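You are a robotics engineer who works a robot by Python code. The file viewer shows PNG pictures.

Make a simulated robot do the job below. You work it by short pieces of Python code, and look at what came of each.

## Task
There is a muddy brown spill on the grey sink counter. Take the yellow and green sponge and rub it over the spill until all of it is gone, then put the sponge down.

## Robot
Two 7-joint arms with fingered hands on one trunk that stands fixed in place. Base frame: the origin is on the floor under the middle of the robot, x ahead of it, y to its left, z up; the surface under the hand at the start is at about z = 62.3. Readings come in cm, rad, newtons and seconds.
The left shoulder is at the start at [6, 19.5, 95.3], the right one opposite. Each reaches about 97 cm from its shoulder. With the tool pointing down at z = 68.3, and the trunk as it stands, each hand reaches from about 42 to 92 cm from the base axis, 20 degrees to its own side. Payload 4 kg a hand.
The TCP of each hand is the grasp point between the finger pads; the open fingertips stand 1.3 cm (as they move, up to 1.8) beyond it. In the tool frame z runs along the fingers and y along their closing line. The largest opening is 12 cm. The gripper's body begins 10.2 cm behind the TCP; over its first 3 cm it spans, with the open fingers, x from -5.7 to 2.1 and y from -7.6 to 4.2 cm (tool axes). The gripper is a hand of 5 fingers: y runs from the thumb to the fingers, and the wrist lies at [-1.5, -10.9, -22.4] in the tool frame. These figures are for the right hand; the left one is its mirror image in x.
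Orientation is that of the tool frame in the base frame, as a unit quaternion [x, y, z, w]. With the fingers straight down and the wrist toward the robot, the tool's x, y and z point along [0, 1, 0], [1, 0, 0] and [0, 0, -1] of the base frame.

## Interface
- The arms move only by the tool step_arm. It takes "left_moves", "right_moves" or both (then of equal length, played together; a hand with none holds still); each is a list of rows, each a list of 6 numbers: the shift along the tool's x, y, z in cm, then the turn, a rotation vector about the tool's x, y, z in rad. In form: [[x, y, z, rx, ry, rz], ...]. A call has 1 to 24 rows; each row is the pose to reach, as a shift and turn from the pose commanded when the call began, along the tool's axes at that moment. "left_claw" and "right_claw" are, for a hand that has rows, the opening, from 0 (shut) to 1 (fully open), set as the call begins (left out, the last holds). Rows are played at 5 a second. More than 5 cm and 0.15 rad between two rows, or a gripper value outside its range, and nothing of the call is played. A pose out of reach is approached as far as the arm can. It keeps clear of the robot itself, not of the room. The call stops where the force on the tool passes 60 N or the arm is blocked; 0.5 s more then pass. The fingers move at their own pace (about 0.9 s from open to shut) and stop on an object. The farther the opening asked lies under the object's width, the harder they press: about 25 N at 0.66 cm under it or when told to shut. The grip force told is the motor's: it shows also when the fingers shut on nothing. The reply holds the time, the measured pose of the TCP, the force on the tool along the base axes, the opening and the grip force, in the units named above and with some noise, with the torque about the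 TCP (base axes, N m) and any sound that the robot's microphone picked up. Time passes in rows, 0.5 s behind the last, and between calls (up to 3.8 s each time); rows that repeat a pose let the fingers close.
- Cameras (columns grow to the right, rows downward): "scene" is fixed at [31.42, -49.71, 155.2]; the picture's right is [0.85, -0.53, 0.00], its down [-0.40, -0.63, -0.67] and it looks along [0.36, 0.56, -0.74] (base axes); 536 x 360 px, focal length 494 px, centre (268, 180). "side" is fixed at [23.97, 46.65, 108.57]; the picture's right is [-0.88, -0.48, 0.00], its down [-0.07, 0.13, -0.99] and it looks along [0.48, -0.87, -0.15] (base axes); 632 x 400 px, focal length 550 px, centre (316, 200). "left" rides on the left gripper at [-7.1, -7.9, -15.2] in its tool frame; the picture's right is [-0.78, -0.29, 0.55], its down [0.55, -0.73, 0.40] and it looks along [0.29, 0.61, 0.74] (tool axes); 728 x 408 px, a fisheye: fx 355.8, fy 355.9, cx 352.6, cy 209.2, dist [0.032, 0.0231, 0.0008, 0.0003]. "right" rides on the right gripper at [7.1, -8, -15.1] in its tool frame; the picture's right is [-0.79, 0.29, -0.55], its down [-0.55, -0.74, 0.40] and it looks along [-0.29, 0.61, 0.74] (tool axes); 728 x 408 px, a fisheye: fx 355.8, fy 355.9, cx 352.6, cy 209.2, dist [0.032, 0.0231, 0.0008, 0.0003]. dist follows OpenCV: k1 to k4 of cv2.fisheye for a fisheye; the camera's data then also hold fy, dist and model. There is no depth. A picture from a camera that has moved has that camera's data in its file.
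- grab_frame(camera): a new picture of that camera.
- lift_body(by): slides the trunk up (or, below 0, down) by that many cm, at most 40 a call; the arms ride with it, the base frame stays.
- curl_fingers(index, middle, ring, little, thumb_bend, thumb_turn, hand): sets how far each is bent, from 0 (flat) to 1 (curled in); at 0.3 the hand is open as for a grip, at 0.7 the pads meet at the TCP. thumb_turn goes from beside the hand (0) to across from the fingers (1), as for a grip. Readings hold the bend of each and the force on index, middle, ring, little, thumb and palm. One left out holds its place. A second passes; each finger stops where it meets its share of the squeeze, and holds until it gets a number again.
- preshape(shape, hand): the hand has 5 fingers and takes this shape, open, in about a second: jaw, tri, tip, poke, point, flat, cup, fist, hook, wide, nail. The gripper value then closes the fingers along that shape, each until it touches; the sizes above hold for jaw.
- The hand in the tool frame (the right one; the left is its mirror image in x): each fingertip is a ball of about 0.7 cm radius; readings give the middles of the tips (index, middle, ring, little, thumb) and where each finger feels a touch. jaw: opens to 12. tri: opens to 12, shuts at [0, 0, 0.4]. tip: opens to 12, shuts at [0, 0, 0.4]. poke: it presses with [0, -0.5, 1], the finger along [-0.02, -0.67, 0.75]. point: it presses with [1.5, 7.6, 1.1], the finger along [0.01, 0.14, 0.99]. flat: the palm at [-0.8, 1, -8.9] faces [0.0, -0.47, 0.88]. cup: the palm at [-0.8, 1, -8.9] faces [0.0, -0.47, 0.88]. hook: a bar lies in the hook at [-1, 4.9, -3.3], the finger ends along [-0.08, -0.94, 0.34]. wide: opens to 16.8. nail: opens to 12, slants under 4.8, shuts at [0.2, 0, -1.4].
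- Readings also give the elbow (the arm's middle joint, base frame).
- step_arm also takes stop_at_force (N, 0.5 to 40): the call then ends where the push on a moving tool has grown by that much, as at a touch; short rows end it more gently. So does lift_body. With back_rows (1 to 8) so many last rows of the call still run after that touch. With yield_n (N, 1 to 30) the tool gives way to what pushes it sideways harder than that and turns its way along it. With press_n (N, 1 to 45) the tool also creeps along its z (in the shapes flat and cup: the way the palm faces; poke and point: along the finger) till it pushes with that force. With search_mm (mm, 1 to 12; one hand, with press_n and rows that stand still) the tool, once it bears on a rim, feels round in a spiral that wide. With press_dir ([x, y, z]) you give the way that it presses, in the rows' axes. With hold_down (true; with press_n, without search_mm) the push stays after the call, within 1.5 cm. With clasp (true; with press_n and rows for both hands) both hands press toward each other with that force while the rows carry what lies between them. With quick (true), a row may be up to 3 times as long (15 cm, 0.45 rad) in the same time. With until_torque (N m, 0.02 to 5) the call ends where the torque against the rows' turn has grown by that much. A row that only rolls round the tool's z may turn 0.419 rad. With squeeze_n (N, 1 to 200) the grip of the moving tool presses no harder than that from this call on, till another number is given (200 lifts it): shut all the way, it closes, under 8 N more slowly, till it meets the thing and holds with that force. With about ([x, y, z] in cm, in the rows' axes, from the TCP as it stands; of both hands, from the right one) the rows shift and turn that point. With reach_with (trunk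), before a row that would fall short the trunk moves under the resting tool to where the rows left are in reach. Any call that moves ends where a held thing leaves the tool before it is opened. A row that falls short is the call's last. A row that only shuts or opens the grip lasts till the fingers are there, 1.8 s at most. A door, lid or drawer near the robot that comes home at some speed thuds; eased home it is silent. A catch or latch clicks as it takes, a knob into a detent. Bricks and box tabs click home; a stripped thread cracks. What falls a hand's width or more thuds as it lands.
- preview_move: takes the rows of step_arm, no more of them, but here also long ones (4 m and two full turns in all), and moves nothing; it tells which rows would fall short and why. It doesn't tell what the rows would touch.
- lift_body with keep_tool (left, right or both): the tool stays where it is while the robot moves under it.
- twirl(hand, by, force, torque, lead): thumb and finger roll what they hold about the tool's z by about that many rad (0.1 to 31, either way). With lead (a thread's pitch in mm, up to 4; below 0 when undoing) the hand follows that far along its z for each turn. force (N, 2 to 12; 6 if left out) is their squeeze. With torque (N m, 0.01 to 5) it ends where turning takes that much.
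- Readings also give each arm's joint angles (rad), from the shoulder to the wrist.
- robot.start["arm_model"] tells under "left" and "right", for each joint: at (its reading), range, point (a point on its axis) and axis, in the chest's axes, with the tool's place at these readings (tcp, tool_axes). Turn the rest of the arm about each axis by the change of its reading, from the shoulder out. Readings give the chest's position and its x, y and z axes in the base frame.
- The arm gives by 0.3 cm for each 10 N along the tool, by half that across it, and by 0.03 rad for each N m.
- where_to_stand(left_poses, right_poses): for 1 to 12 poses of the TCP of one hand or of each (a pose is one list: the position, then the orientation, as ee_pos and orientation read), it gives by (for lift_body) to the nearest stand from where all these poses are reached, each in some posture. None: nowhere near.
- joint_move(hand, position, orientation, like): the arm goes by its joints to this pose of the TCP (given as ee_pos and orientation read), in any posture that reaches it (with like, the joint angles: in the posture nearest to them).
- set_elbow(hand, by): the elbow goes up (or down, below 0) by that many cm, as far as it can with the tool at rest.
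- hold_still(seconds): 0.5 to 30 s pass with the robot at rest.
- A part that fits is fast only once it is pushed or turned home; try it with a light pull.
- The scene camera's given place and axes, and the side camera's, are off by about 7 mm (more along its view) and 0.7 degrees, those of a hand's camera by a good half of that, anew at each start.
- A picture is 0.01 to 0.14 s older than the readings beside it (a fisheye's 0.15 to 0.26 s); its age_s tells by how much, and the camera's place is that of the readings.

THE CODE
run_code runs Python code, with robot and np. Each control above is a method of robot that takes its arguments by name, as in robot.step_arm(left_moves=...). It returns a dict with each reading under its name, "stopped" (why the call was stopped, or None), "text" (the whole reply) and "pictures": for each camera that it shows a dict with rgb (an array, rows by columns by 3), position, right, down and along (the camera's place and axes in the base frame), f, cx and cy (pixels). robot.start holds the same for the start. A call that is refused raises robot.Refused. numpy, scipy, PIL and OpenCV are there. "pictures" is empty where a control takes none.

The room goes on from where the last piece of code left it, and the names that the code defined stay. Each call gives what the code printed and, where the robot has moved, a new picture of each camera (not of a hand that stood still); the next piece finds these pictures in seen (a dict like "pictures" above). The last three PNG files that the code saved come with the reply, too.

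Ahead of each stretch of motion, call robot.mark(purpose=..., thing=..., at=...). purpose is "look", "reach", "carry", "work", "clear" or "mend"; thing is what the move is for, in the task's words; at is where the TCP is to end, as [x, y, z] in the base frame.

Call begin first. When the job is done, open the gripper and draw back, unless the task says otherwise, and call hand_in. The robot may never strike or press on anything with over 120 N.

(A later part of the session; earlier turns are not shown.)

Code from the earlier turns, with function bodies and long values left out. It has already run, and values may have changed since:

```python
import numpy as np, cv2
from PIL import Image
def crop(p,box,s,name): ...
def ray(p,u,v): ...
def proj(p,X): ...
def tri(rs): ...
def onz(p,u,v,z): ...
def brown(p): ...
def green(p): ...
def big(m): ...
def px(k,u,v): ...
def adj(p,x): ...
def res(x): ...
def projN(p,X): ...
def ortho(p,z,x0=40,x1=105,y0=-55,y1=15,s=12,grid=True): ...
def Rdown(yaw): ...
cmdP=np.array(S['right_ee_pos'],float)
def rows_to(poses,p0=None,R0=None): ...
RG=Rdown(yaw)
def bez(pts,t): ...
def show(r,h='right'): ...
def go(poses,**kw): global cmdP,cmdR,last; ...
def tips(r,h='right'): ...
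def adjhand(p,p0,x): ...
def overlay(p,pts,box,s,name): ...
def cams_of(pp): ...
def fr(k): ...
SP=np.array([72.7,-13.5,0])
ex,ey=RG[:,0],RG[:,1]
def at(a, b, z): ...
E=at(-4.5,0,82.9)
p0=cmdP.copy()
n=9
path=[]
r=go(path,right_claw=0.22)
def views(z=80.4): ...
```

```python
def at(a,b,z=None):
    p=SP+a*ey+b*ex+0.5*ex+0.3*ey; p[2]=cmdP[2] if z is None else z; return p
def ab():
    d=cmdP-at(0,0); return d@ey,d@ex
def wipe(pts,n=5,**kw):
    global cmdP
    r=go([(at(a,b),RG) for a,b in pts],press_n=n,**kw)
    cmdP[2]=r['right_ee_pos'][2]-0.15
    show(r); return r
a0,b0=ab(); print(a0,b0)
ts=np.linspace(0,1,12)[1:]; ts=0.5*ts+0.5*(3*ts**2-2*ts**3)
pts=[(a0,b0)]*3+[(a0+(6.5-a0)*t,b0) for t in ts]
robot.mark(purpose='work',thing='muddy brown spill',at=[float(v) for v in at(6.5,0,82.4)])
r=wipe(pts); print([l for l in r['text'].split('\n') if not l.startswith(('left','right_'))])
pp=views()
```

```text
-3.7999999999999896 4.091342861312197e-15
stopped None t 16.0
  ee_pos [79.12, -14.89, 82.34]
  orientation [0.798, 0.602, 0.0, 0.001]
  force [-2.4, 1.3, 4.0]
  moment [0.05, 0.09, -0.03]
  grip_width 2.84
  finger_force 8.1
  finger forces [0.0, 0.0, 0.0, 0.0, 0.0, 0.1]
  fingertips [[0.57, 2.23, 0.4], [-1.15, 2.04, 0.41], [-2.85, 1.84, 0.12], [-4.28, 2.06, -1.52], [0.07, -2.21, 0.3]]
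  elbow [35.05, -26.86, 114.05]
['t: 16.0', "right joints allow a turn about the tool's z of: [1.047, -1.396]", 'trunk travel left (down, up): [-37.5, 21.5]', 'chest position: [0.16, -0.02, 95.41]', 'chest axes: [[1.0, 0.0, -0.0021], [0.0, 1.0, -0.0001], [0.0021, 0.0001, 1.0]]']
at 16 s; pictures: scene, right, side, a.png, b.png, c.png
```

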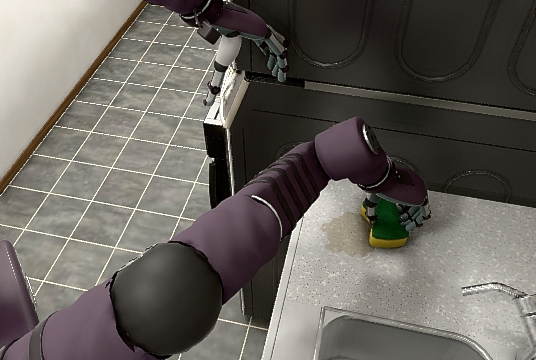

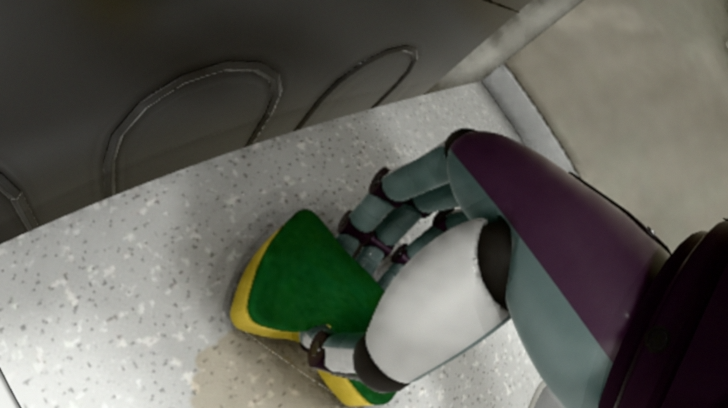

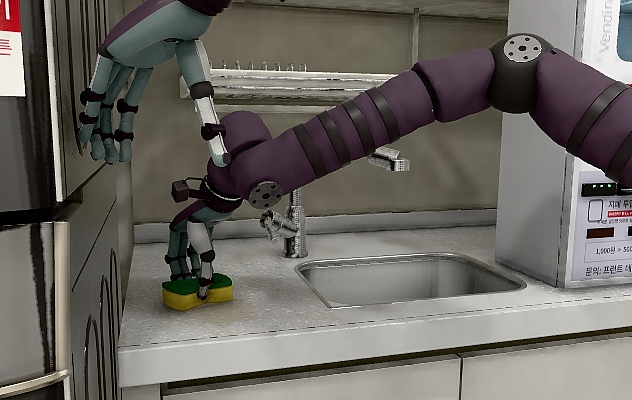

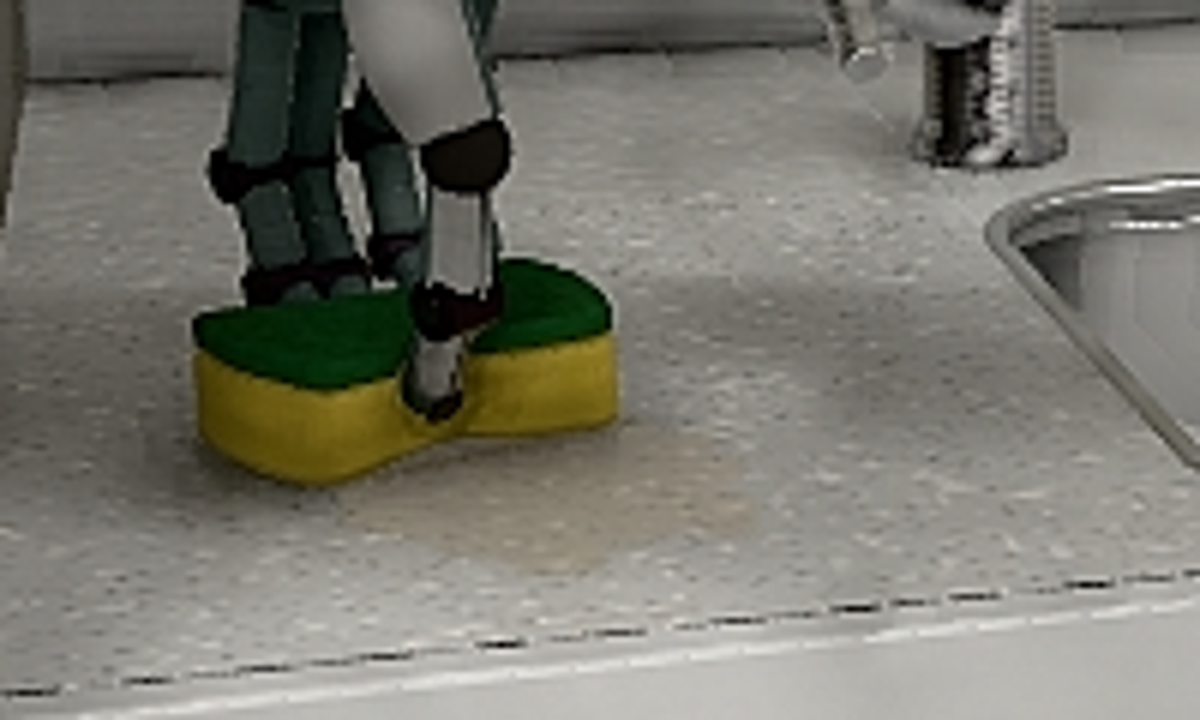

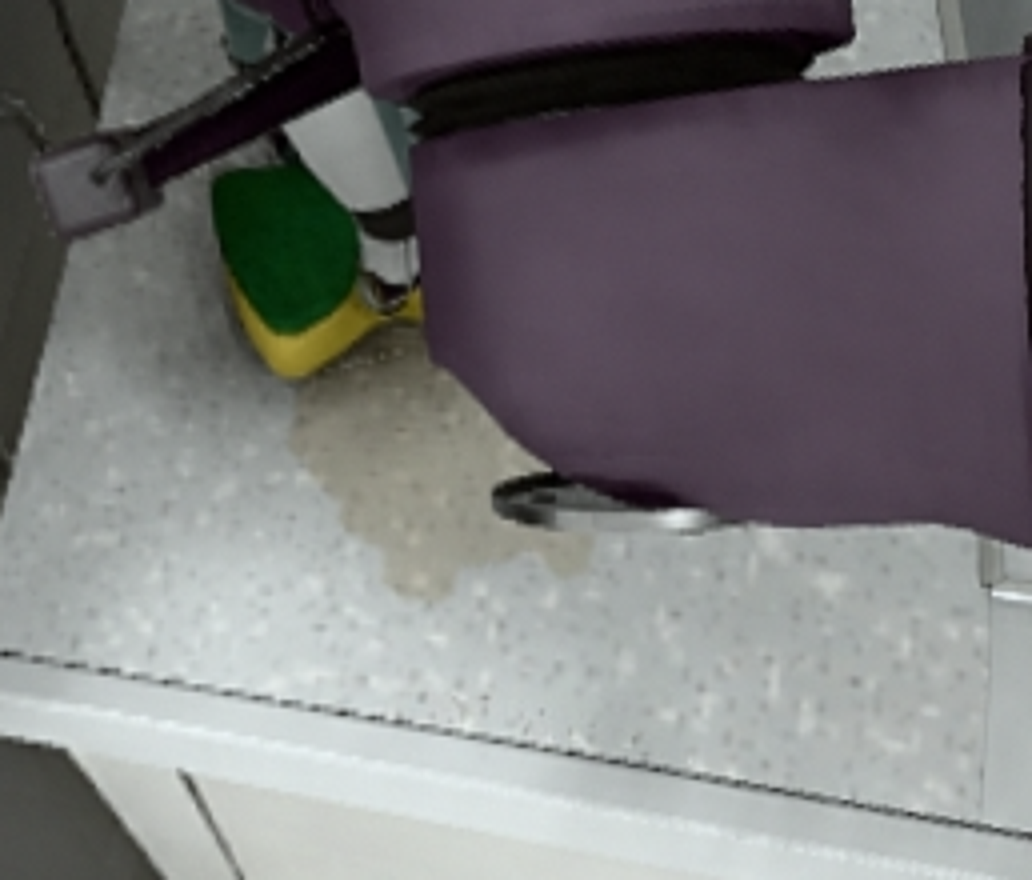

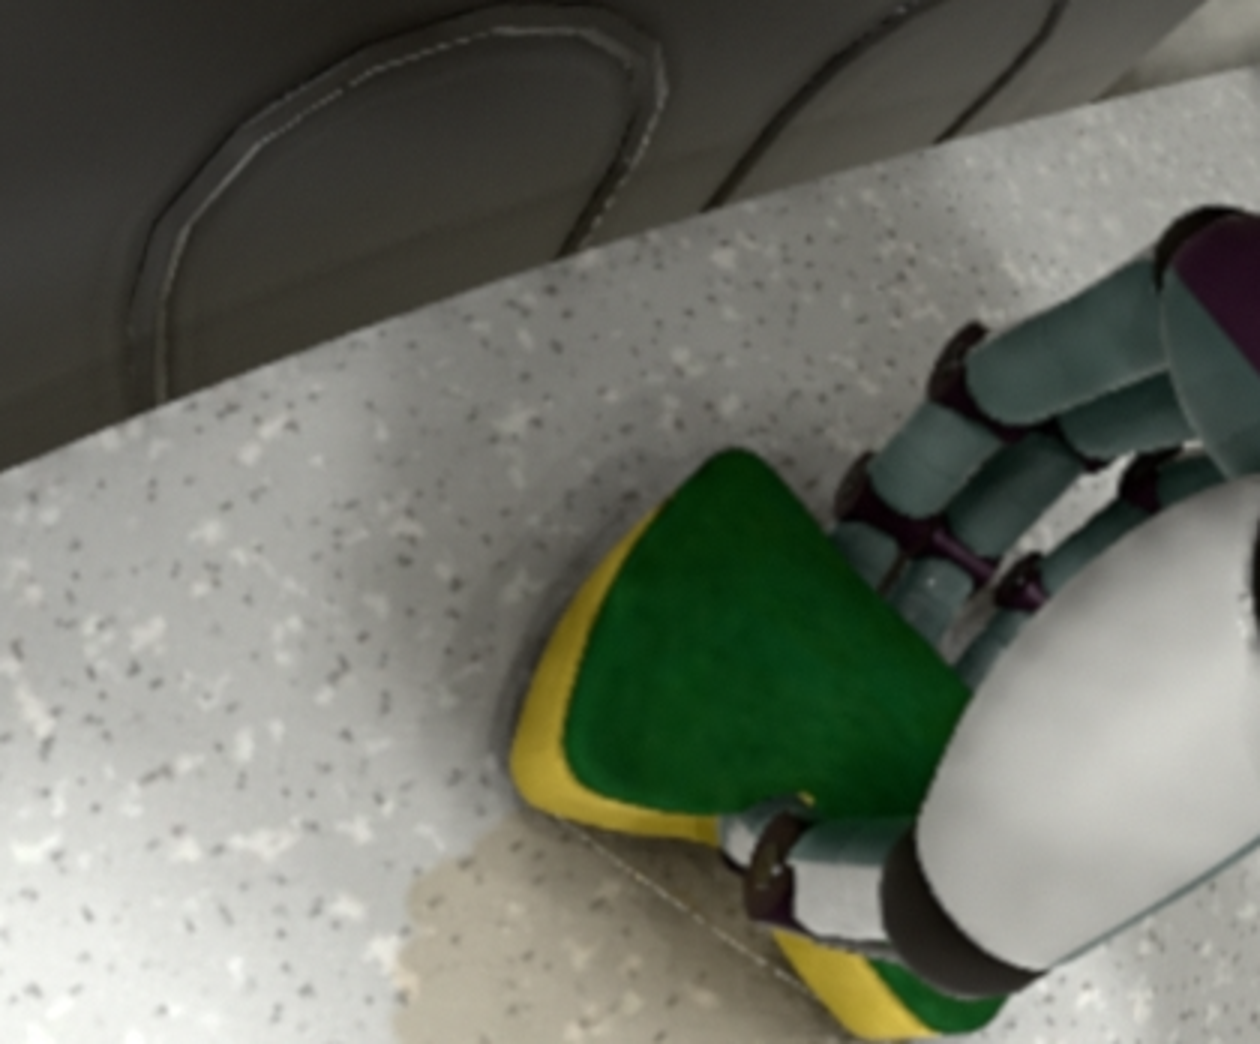

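```python
th=np.linspace(0,4*np.pi,25)[1:]
pts=[(0.85+5.65*np.cos(t),1.3*np.sin(t)) for t in th]
robot.mark(purpose='work',thing='muddy brown spill',at=[float(v) for v in at(6.5,0,82.4)])
r=wipe(pts)
pp=views()
```

```text
stopped None t 21.4
  ee_pos [79.07, -15.01, 82.12]
  orientation [0.799, 0.601, -0.002, 0.001]
  force [-3.3, -0.2, 4.7]
  moment [0.0, 0.06, 0.04]
  grip_width 2.82
  finger_force 6.3
  finger forces [0.1, 0.0, 0.0, 0.1, 0.0, 0.0]
  fingertips [[0.57, 2.23, 0.4], [-1.1, 2.09, 0.49], [-2.84, 2.21, 0.09], [-4.29, 1.9, -1.49], [0.01, -2.25, 0.35]]
  elbow [34.94, -25.61, 114.87]
at 21 s; pictures: scene, side, a.png, b.png, c.png
```

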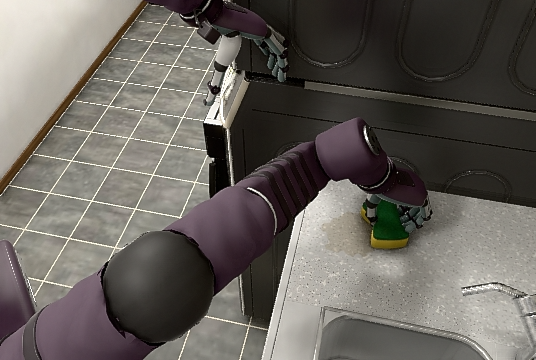

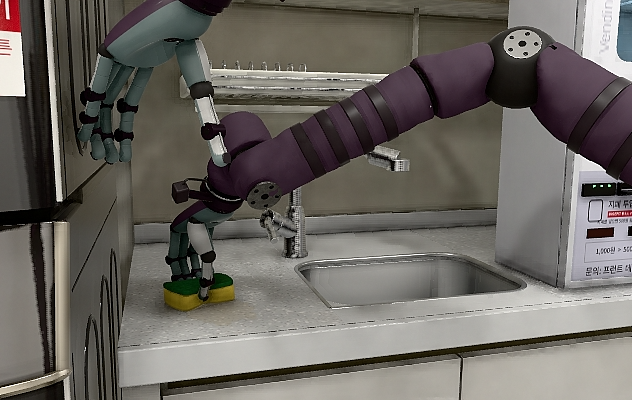

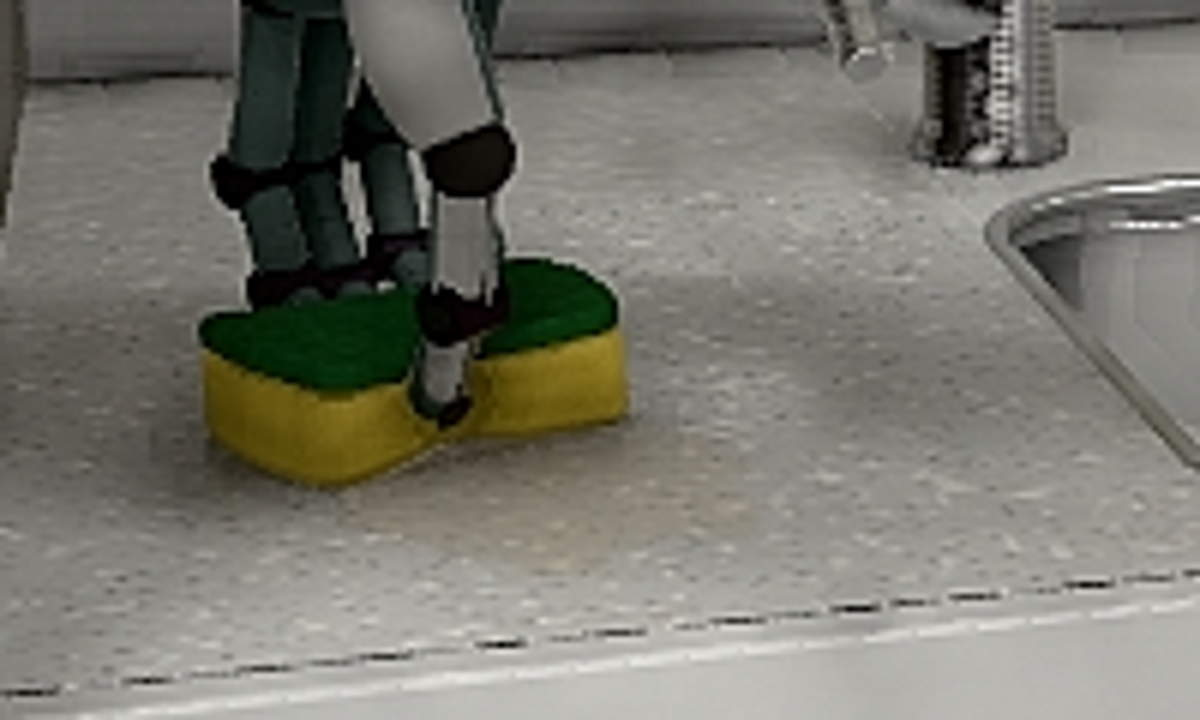

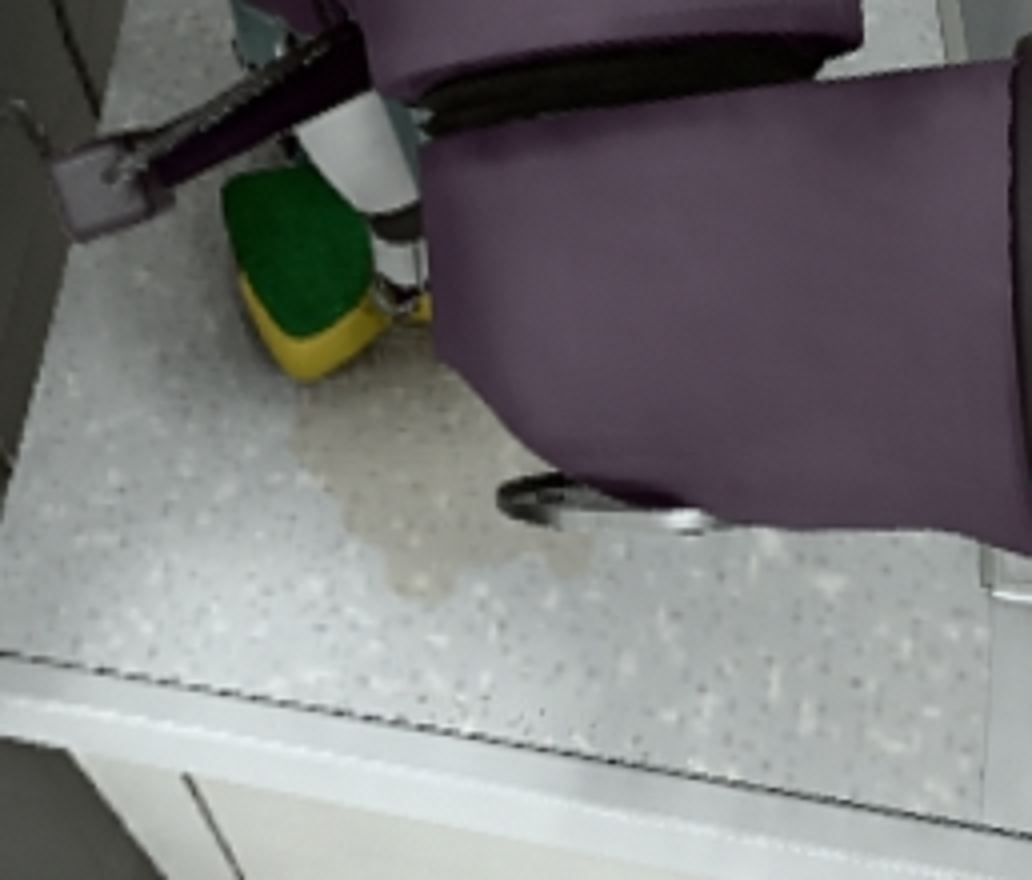

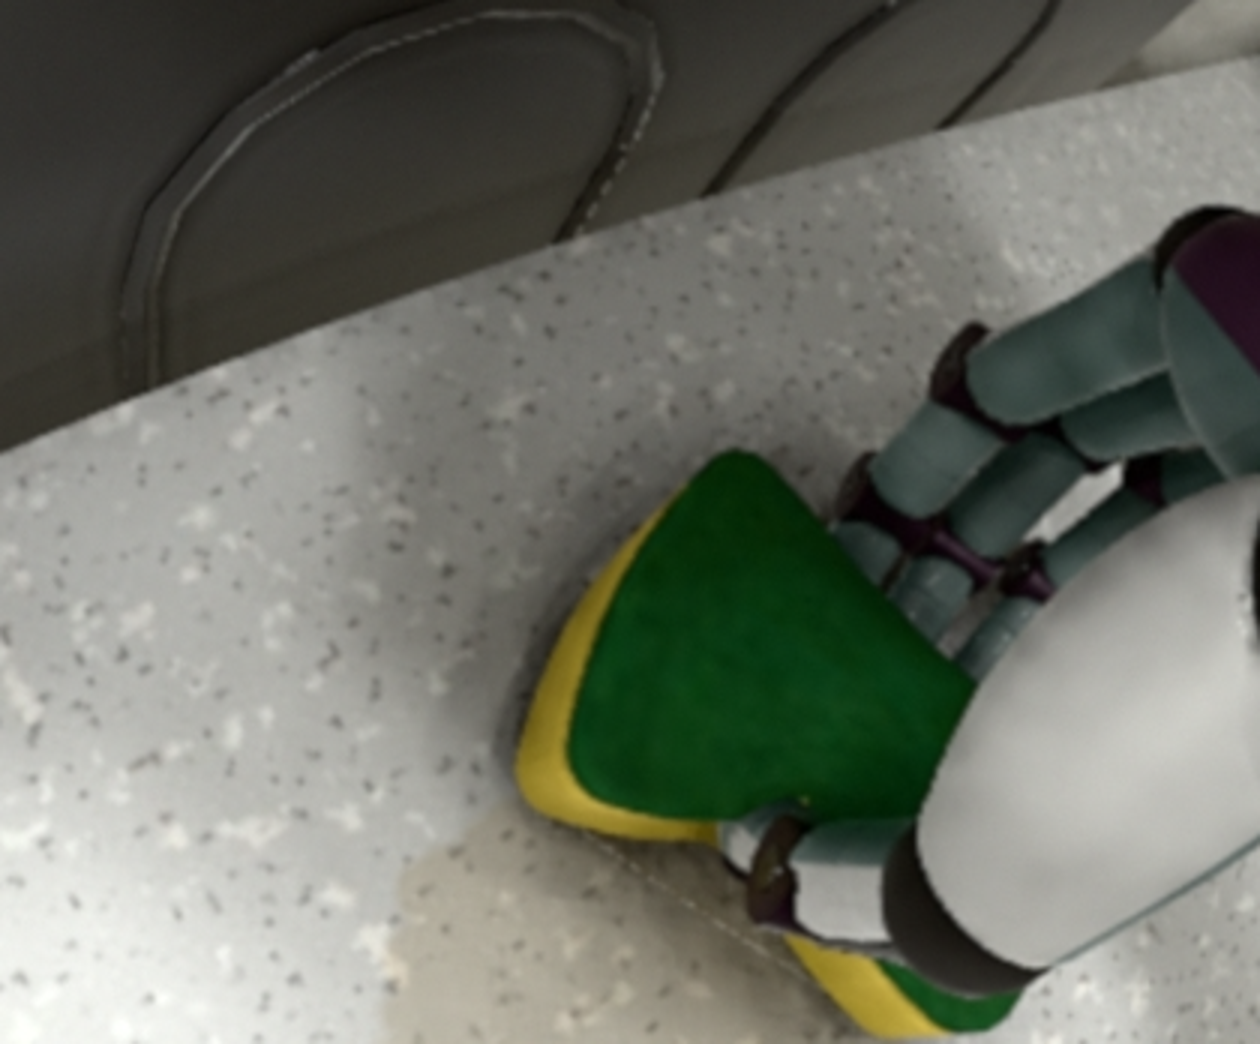

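```python
hist=[pp]
def avg(k,n=6):
    ps=[fr(k) for i in range(n)]; q=dict(ps[-1]); q['rgb']=np.mean([p['rgb'].astype(np.float32) for p in ps],0); return q
BX=dict(x0=60,x1=88,y0=-28,y1=0,s=14)
def tint(p,k):
    c=cams_of({k:p})[k]; im=ortho(c,80.4,grid=False,**BX).astype(np.float32)
    im=cv2.GaussianBlur(im,(0,0),3)
    t=np.log((im[...,0]+1)/(im[...,2]+1))
    return t,im
def val(t,x,y,rad=1):
    s=BX['s']; r0=int((BX['x1']-x)*s); c0=int((BX['y1']-y)*s); q=int(rad*s)
    return float(np.median(t[r0-q:r0+q,c0-q:c0+q]))
def tintmaps(name='a.png'):
    out=[];raw=[];keep={}
    for k in ['scene','left','side']:
        p=avg(k); keep[k]=p; t,im=tint(p,k)
        ref=np.median([val(t,*q) for q in [(73,-5),(66,-12),(65,-17),(76,-6)]])
        print(k,'ref %.3f'%ref,['%.3f'%(val(t,*q)-ref) for q in [(70.5,-11),(72,-13),(73,-11),(71,-15.5),(75.5,-13)]])
        v=np.clip((t-ref+0.03)/0.18,0,1); out.append(cv2.applyColorMap((v*255).astype(np.uint8),cv2.COLORMAP_VIRIDIS)[...,::-1]); raw.append(np.clip(ortho(cams_of({k:p})[k],80.4,**BX),0,255).astype(np.uint8))
    Image.fromarray(np.vstack([np.hstack(raw),np.hstack(out)])).save(name); return keep
k1=tintmaps()
```

```text
scene ref 0.057 ['0.083', '0.103', '0.100', '0.111', '0.229']
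left ref -0.027 ['0.086', '0.102', '0.102', '0.027', '0.230']
code16:9: RuntimeWarning: invalid value encountered in log
  t=np.log((im[...,0]+1)/(im[...,2]+1))
side ref 0.052 ['0.096', '0.121', '0.106', '0.101', '0.217']
code16:20: RuntimeWarning: invalid value encountered in cast
  v=np.clip((t-ref+0.03)/0.18,0,1); out.append(cv2.applyColorMap((v*255).astype(np.uint8),cv2.COLORMAP_VIRIDIS)[...,::-1]); raw.append(np.clip(ortho(cams_of({k:p})[k],80.4,**BX),0,255).astype(np.uint8))
at 21 s; pictures: a.png
```

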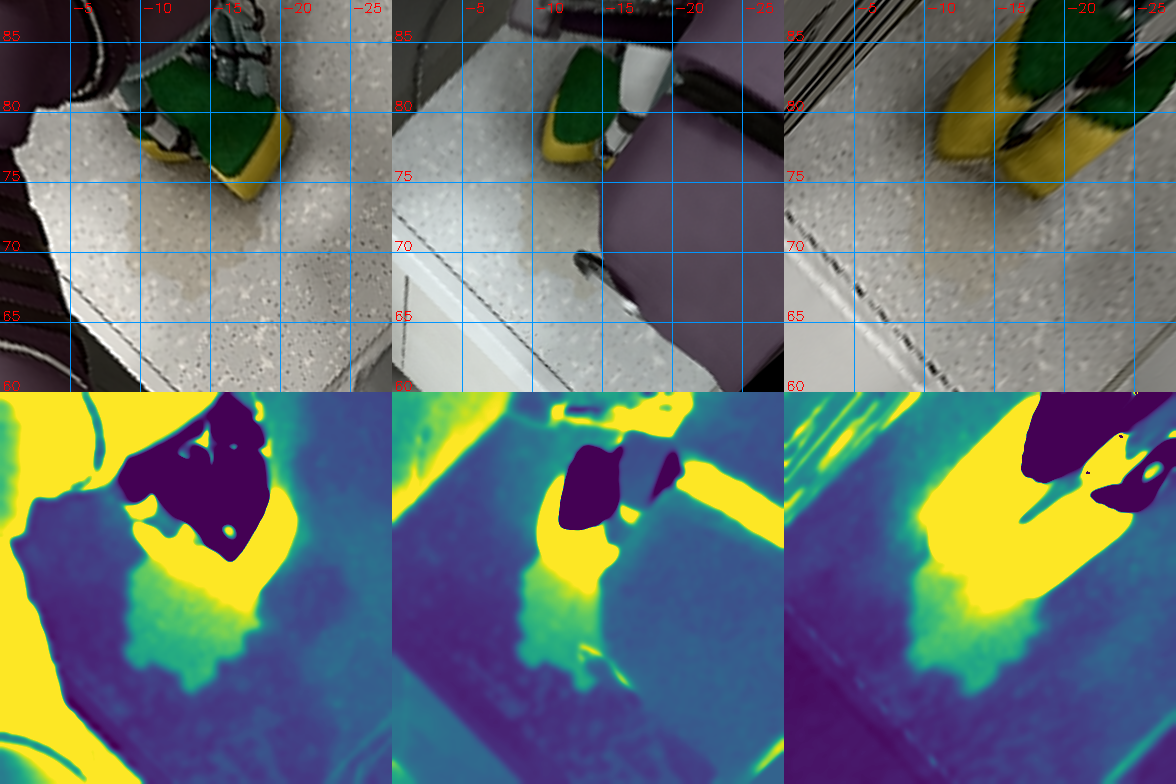

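```python
np.seterr(all='ignore')
r=wipe(pts,n=7,right_claw=0.17)
k2=tintmaps('d.png')
crop(fr('side'),(130,230,330,350),6,'a.png')
```

```text
stopped None t 26.8
  ee_pos [79.13, -14.96, 82.05]
  orientation [0.798, 0.602, -0.002, 0.001]
  force [-4.8, -1.5, 6.8]
  moment [-0.01, 0.11, 0.01]
  grip_width 2.33
  finger_force 11.4
  finger forces [0.1, 0.1, 0.0, 0.0, 0.1, 0.1]
  fingertips [[0.62, 1.88, 0.4], [-1.13, 1.84, 0.47], [-2.82, 2.17, 0.07], [-4.28, 1.76, -1.52], [0.12, -1.92, 0.32]]
  elbow [34.89, -24.36, 115.42]
scene ref 0.056 ['0.053', '0.071', '0.067', '0.077', '0.172']
left ref -0.024 ['0.055', '0.069', '0.069', '0.021', '0.147']
side ref 0.052 ['0.074', '0.104', '0.082', '0.081', '0.222']
at 27 s; pictures: scene, right, side, d.png, a.png
```

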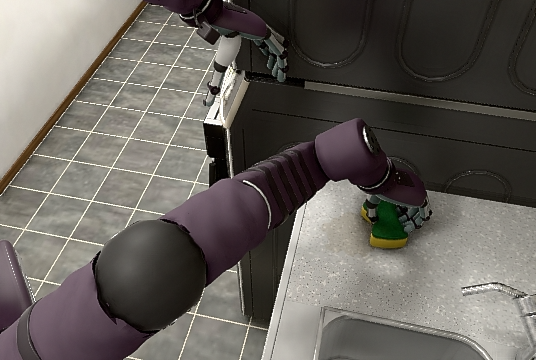

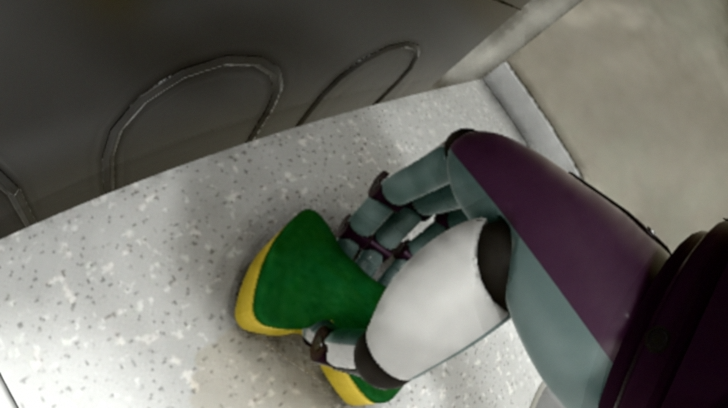

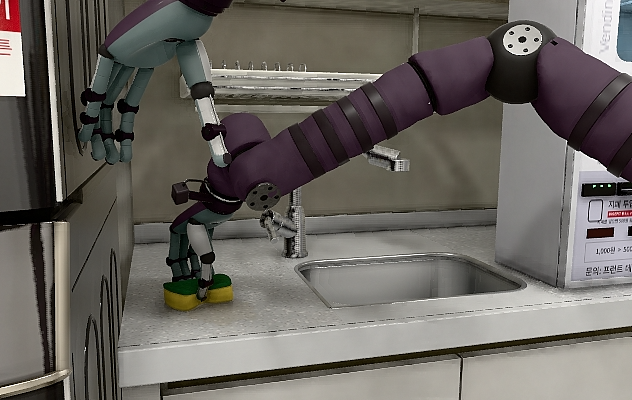

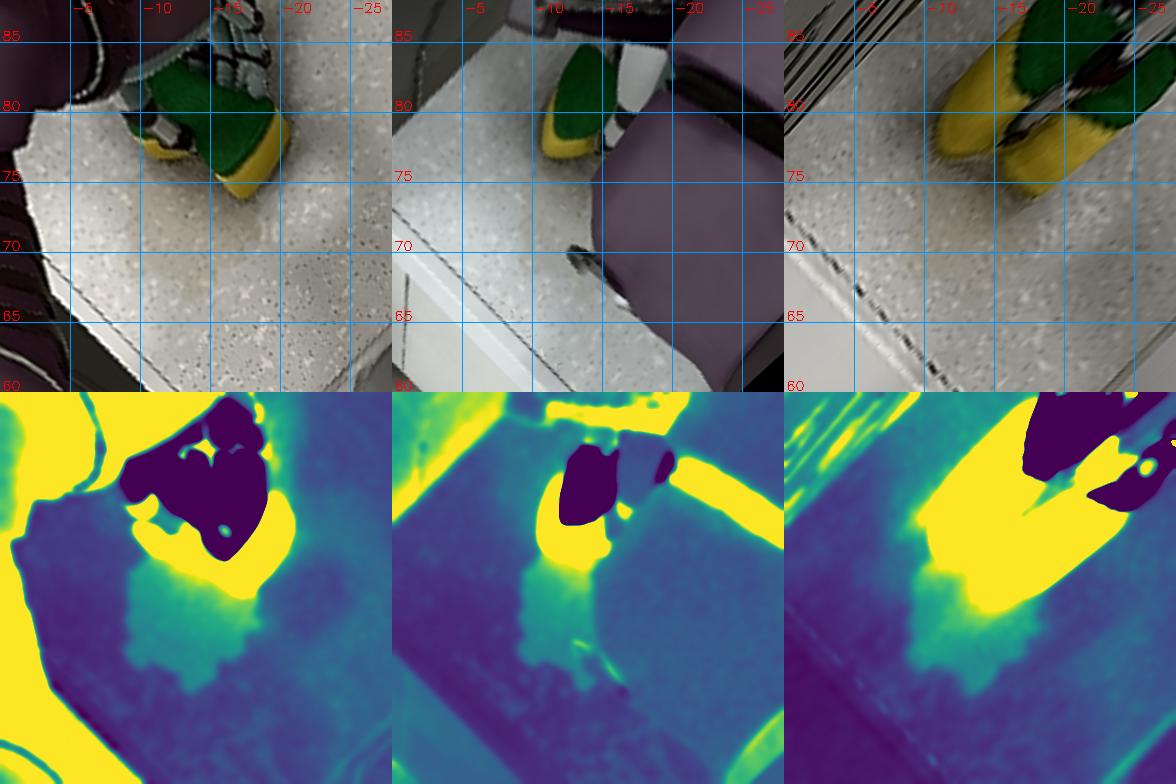

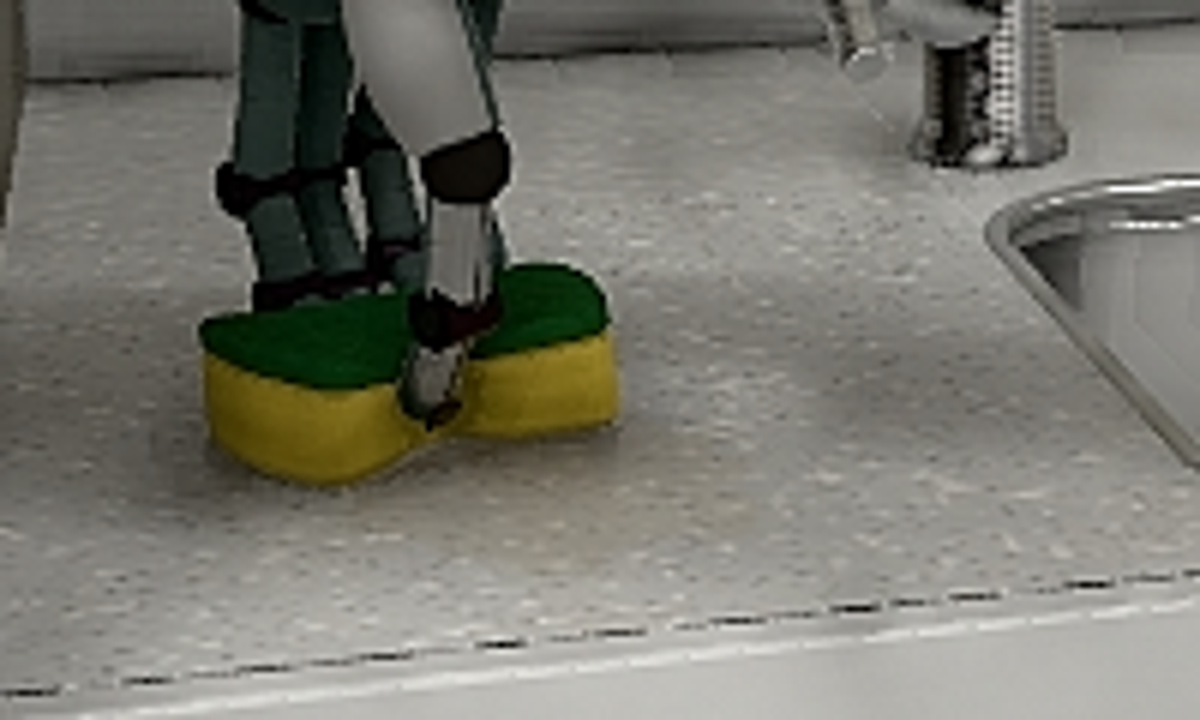

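```python
r=wipe(pts,n=8)
if r['stopped'] is None: r=wipe(pts,n=8)
k3=tintmaps('d.png')
crop(fr('side'),(130,230,330,350),6,'a.png')
```

```text
stopped None t 32.2
  ee_pos [79.15, -15.08, 82.0]
  orientation [0.799, 0.601, -0.002, 0.001]
  force [-5.4, -0.1, 9.2]
  moment [0.0, 0.14, 0.01]
  grip_width 2.3
  finger_force 9.6
  finger forces [0.0, 0.1, 0.1, 0.0, 0.1, 0.0]
  fingertips [[0.54, 1.79, 0.38], [-1.13, 1.93, 0.34], [-2.82, 2.17, 0.07], [-4.28, 1.76, -1.52], [0.11, -1.94, 0.43]]
  elbow [34.67, -23.32, 115.89]
stopped None t 37.7
  ee_pos [79.17, -15.05, 82.0]
  orientation [0.798, 0.602, -0.002, 0.001]
  force [-5.1, -0.9, 6.9]
  moment [0.01, 0.13, -0.01]
  grip_width 2.34
  finger_force 11.3
  finger forces [0.0, 0.0, 0.0, 0.0, 0.0, 0.0]
  fingertips [[0.65, 1.9, 0.33], [-1.13, 1.93, 0.34], [-2.67, 2.17, -0.04], [-4.28, 1.76, -1.52], [0.04, -1.93, 0.45]]
  elbow [34.6, -22.65, 116.31]
scene ref 0.056 ['0.015', '0.028', '0.022', '0.037', '0.108']
left ref -0.024 ['0.016', '0.022', '0.026', '0.020', '0.094']
side ref 0.056 ['0.035', '0.070', '0.039', '0.043', '0.197']
at 38 s; pictures: scene, side, d.png, a.png
```

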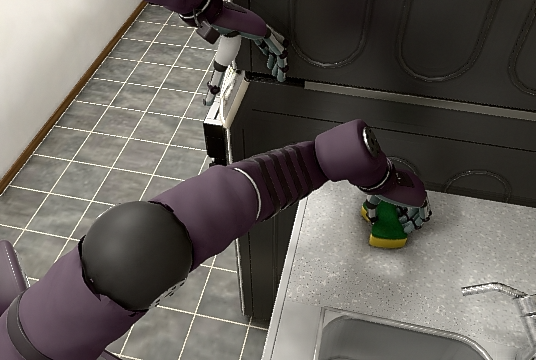

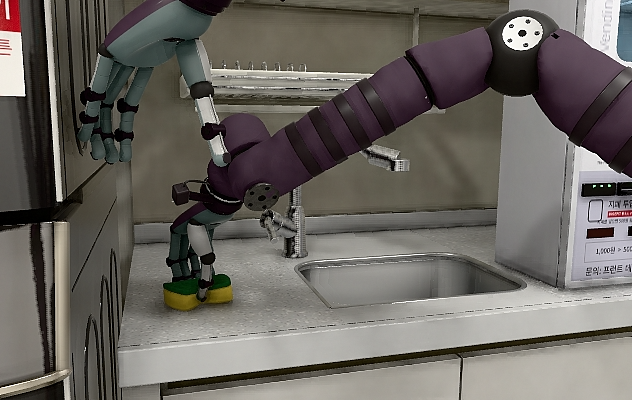

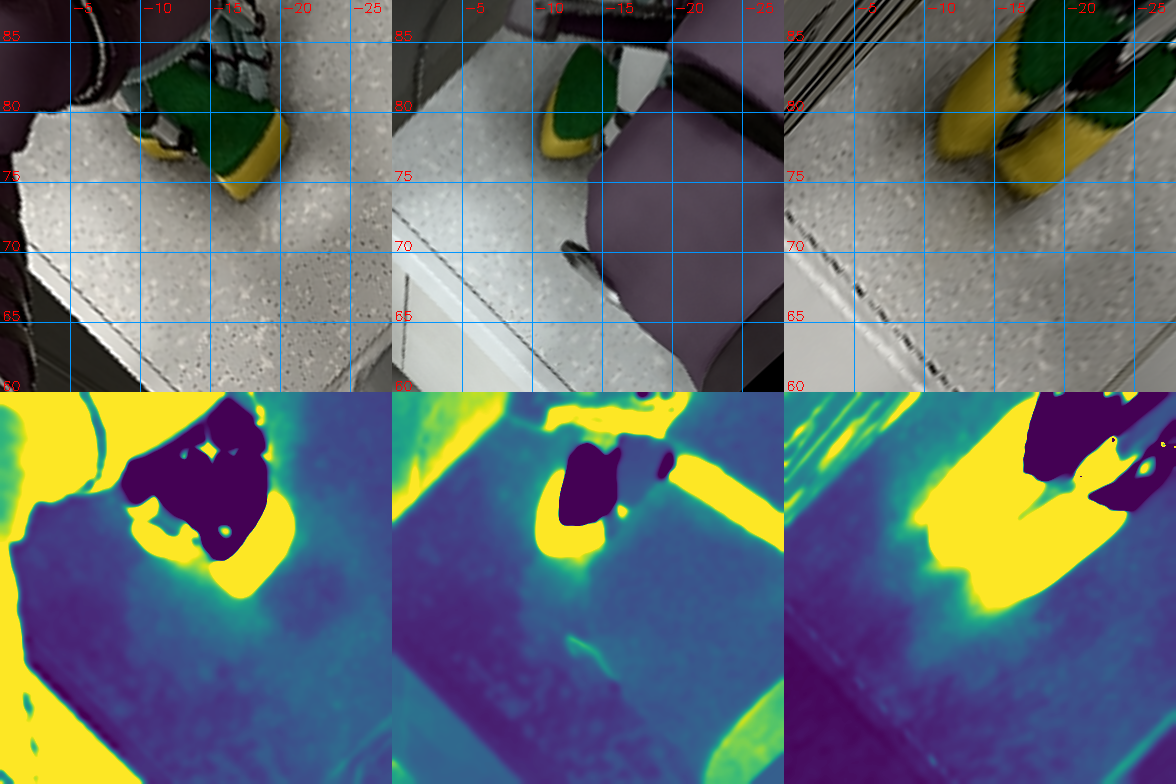

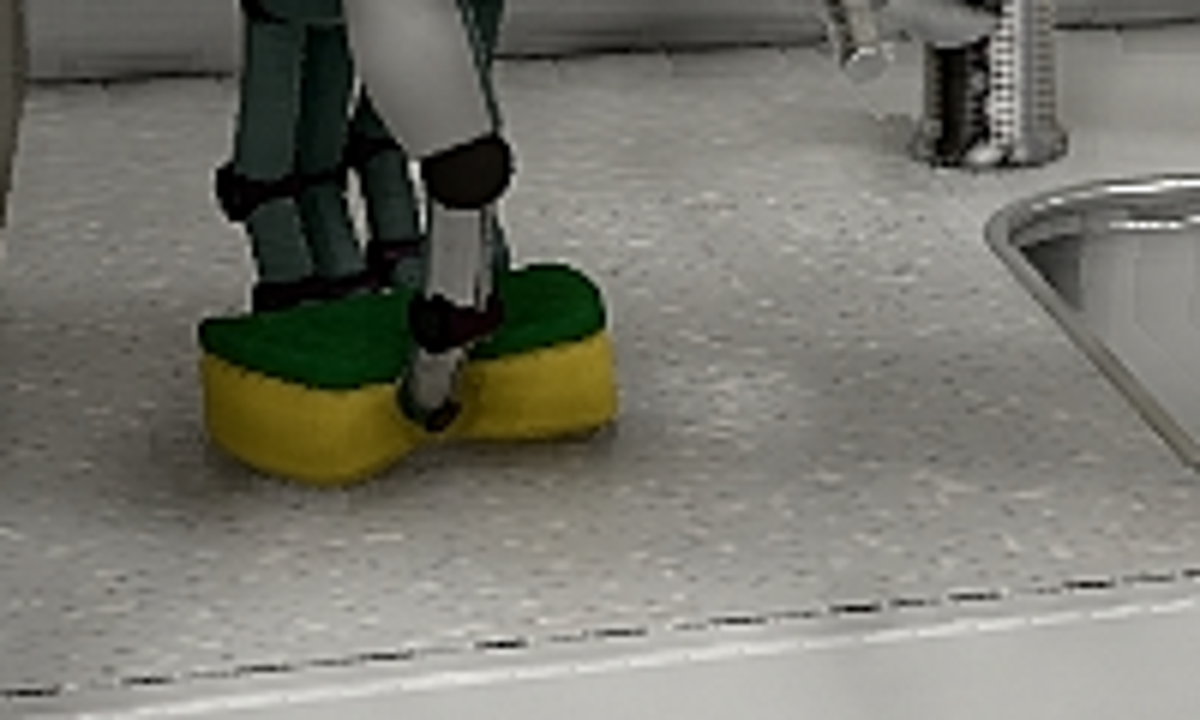

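```python
pts2=[(0.85+5.65*np.cos(t),2.0*np.sin(t)) for t in th]
r=wipe(pts2,n=8)
k4=tintmaps('d.png')
def fine(keep,name,lo=-0.02,hi=0.07):
    out=[]
    for k in ['scene','left','side']:
        t,im=tint(keep[k],k); ref=np.median([val(t,*q) for q in [(73,-5),(66,-12),(65,-17),(76,-6)]])
        v=np.clip(np.nan_to_num((t-ref-lo)/(hi-lo)),0,1); out.append(cv2.applyColorMap((v*255).astype(np.uint8),cv2.COLORMAP_VIRIDIS)[...,::-1])
    return np.hstack(out)
Image.fromarray(np.vstack([fine(k3,''),fine(k4,'')])).save('e.png')
```

```text
stopped None t 43.1
  ee_pos [79.21, -15.05, 81.97]
  orientation [0.798, 0.602, -0.001, 0.001]
  force [-5.8, -1.6, 8.6]
  moment [-0.02, 0.11, 0.0]
  grip_width 2.31
  finger_force 12.0
  finger forces [0.0, 0.0, 0.1, 0.1, 0.0, 0.0]
  fingertips [[0.65, 1.9, 0.33], [-1.12, 1.9, 0.62], [-2.67, 2.17, -0.04], [-4.28, 1.76, -1.52], [0.05, -1.9, 0.42]]
  elbow [34.38, -21.59, 116.46]
scene ref 0.056 ['0.015', '0.025', '0.020', '0.035', '0.092']
left ref -0.022 ['0.015', '0.024', '0.024', '0.024', '0.103']
side ref 0.057 ['0.031', '0.061', '0.043', '0.037', '0.181']
at 43 s; pictures: scene, side, d.png, e.png
```

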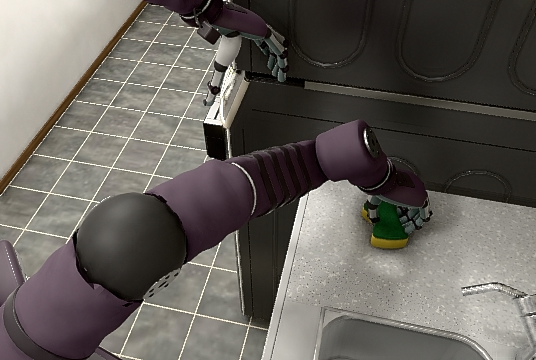

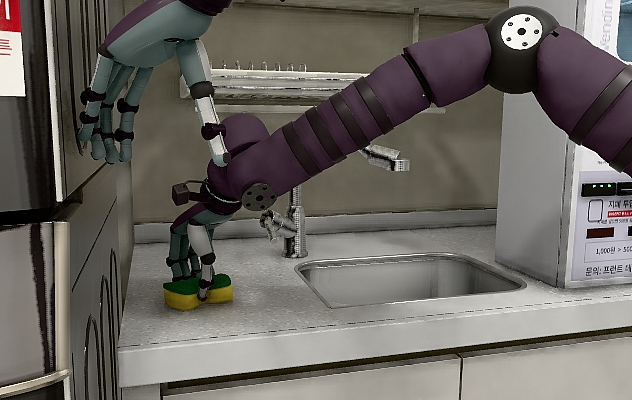

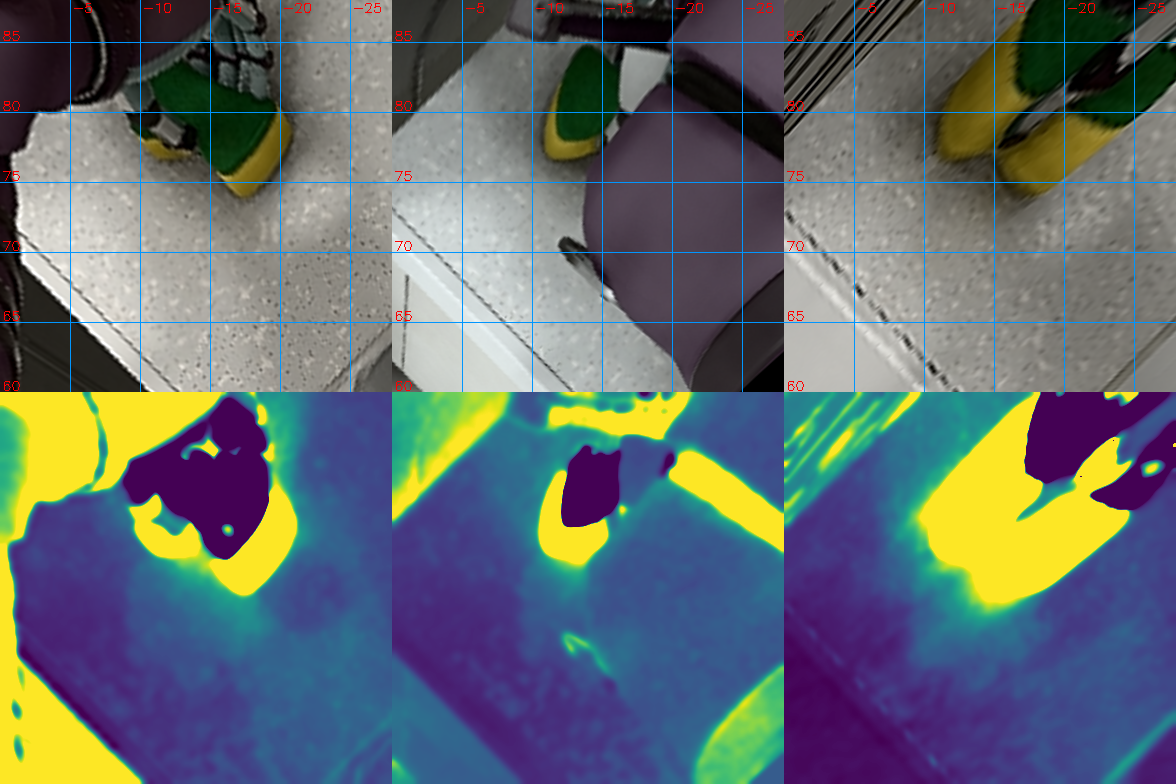

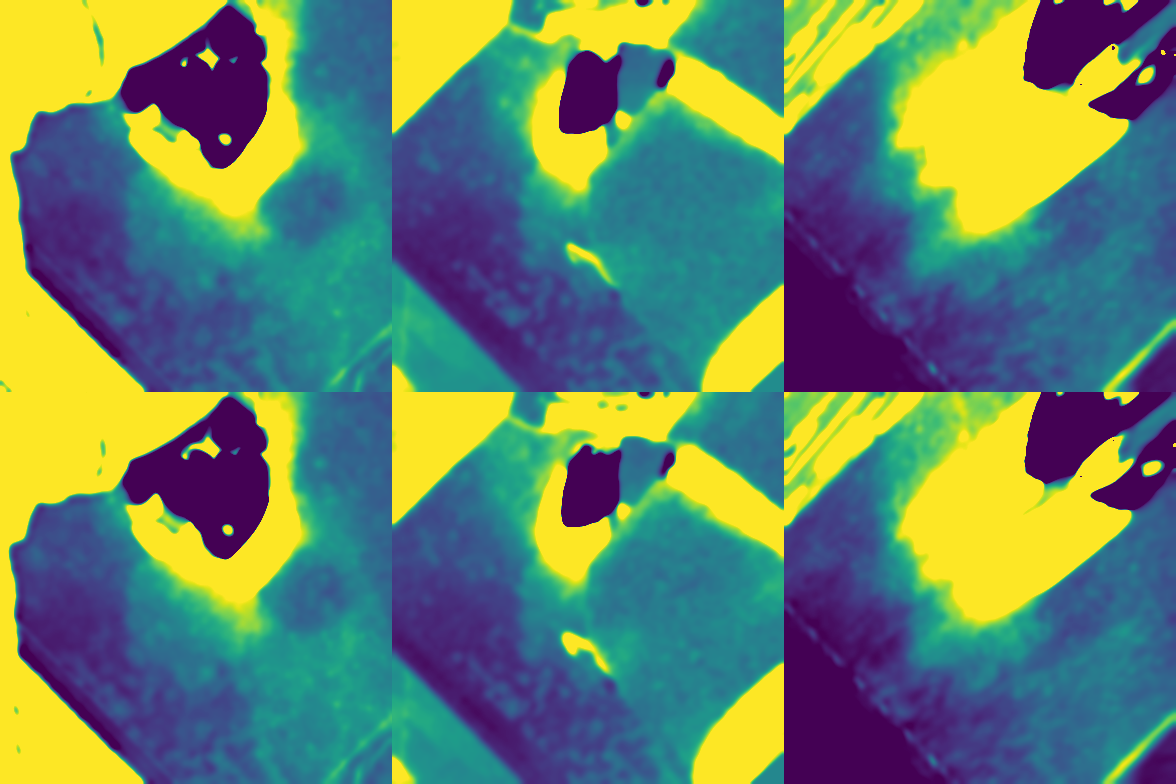

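```python
E=np.array([63.0,-19.7,0])+0.5*ex+0.2*ey; E[2]=82.45
p0=cmdP.copy(); print(p0,E)
n=12; path=[]
for i in range(1,n+1):
    t=i/n; t=0.35*t+0.65*(3*t*t-2*t**3)
    path.append((bez([p0,p0+[0,0,5.5],E+[0,0,5.5],E],t),RG))
robot.mark(purpose='carry',thing='yellow and green sponge',at=[float(v) for v in E])
r=go(path); show(r)
k5=tintmaps('d.png')
pr=avg('right'); t,im=tint(pr,'right'); ref=np.median([val(t,*q) for q in [(73,-5),(76,-6),(80,-12)]])
v=np.clip(np.nan_to_num((t-ref+0.03)/0.09),0,1)
Image.fromarray(np.hstack([np.clip(ortho(cams_of({'right':pr})['right'],80.4,**BX),0,255).astype(np.uint8),cv2.applyColorMap((v*255).astype(np.uint8),cv2.COLORMAP_VIRIDIS)[...,::-1],fine(k5,'')[:,392:]])).save('e.png')
q=dict(pr); q['rgb']=np.clip(pr['rgb'],0,255).astype(np.uint8); crop(q,(30,0,450,300),3,'c.png')
```

```text
[ 79.37 -14.89  81.82] [ 63.33 -19.27  82.45]
stopped None t 46.2
  ee_pos [63.28, -19.26, 82.34]
  orientation [0.798, 0.603, 0.0, -0.001]
  force [1.4, -0.3, 4.3]
  moment [-0.02, -0.02, 0.03]
  grip_width 2.31
  finger_force 10.7
  finger forces [0.0, 0.1, 0.0, 0.0, 0.0, 0.0]
  fingertips [[0.62, 2.0, 0.46], [-1.14, 2.01, 0.53], [-2.75, 2.34, -0.01], [-4.32, 1.69, -1.47], [0.22, -1.71, 0.45]]
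  elbow [22.96, -25.98, 125.72]
scene ref 0.052 ['0.144', '0.154', '0.030', '0.254', '0.029']
left ref -0.026 ['0.020', '0.033', '0.032', '0.044', '0.029']
side ref 0.058 ['0.016', '0.025', '0.020', '0.034', '0.023']
at 46 s; pictures: scene, right, side, d.png, e.png, c.png
```

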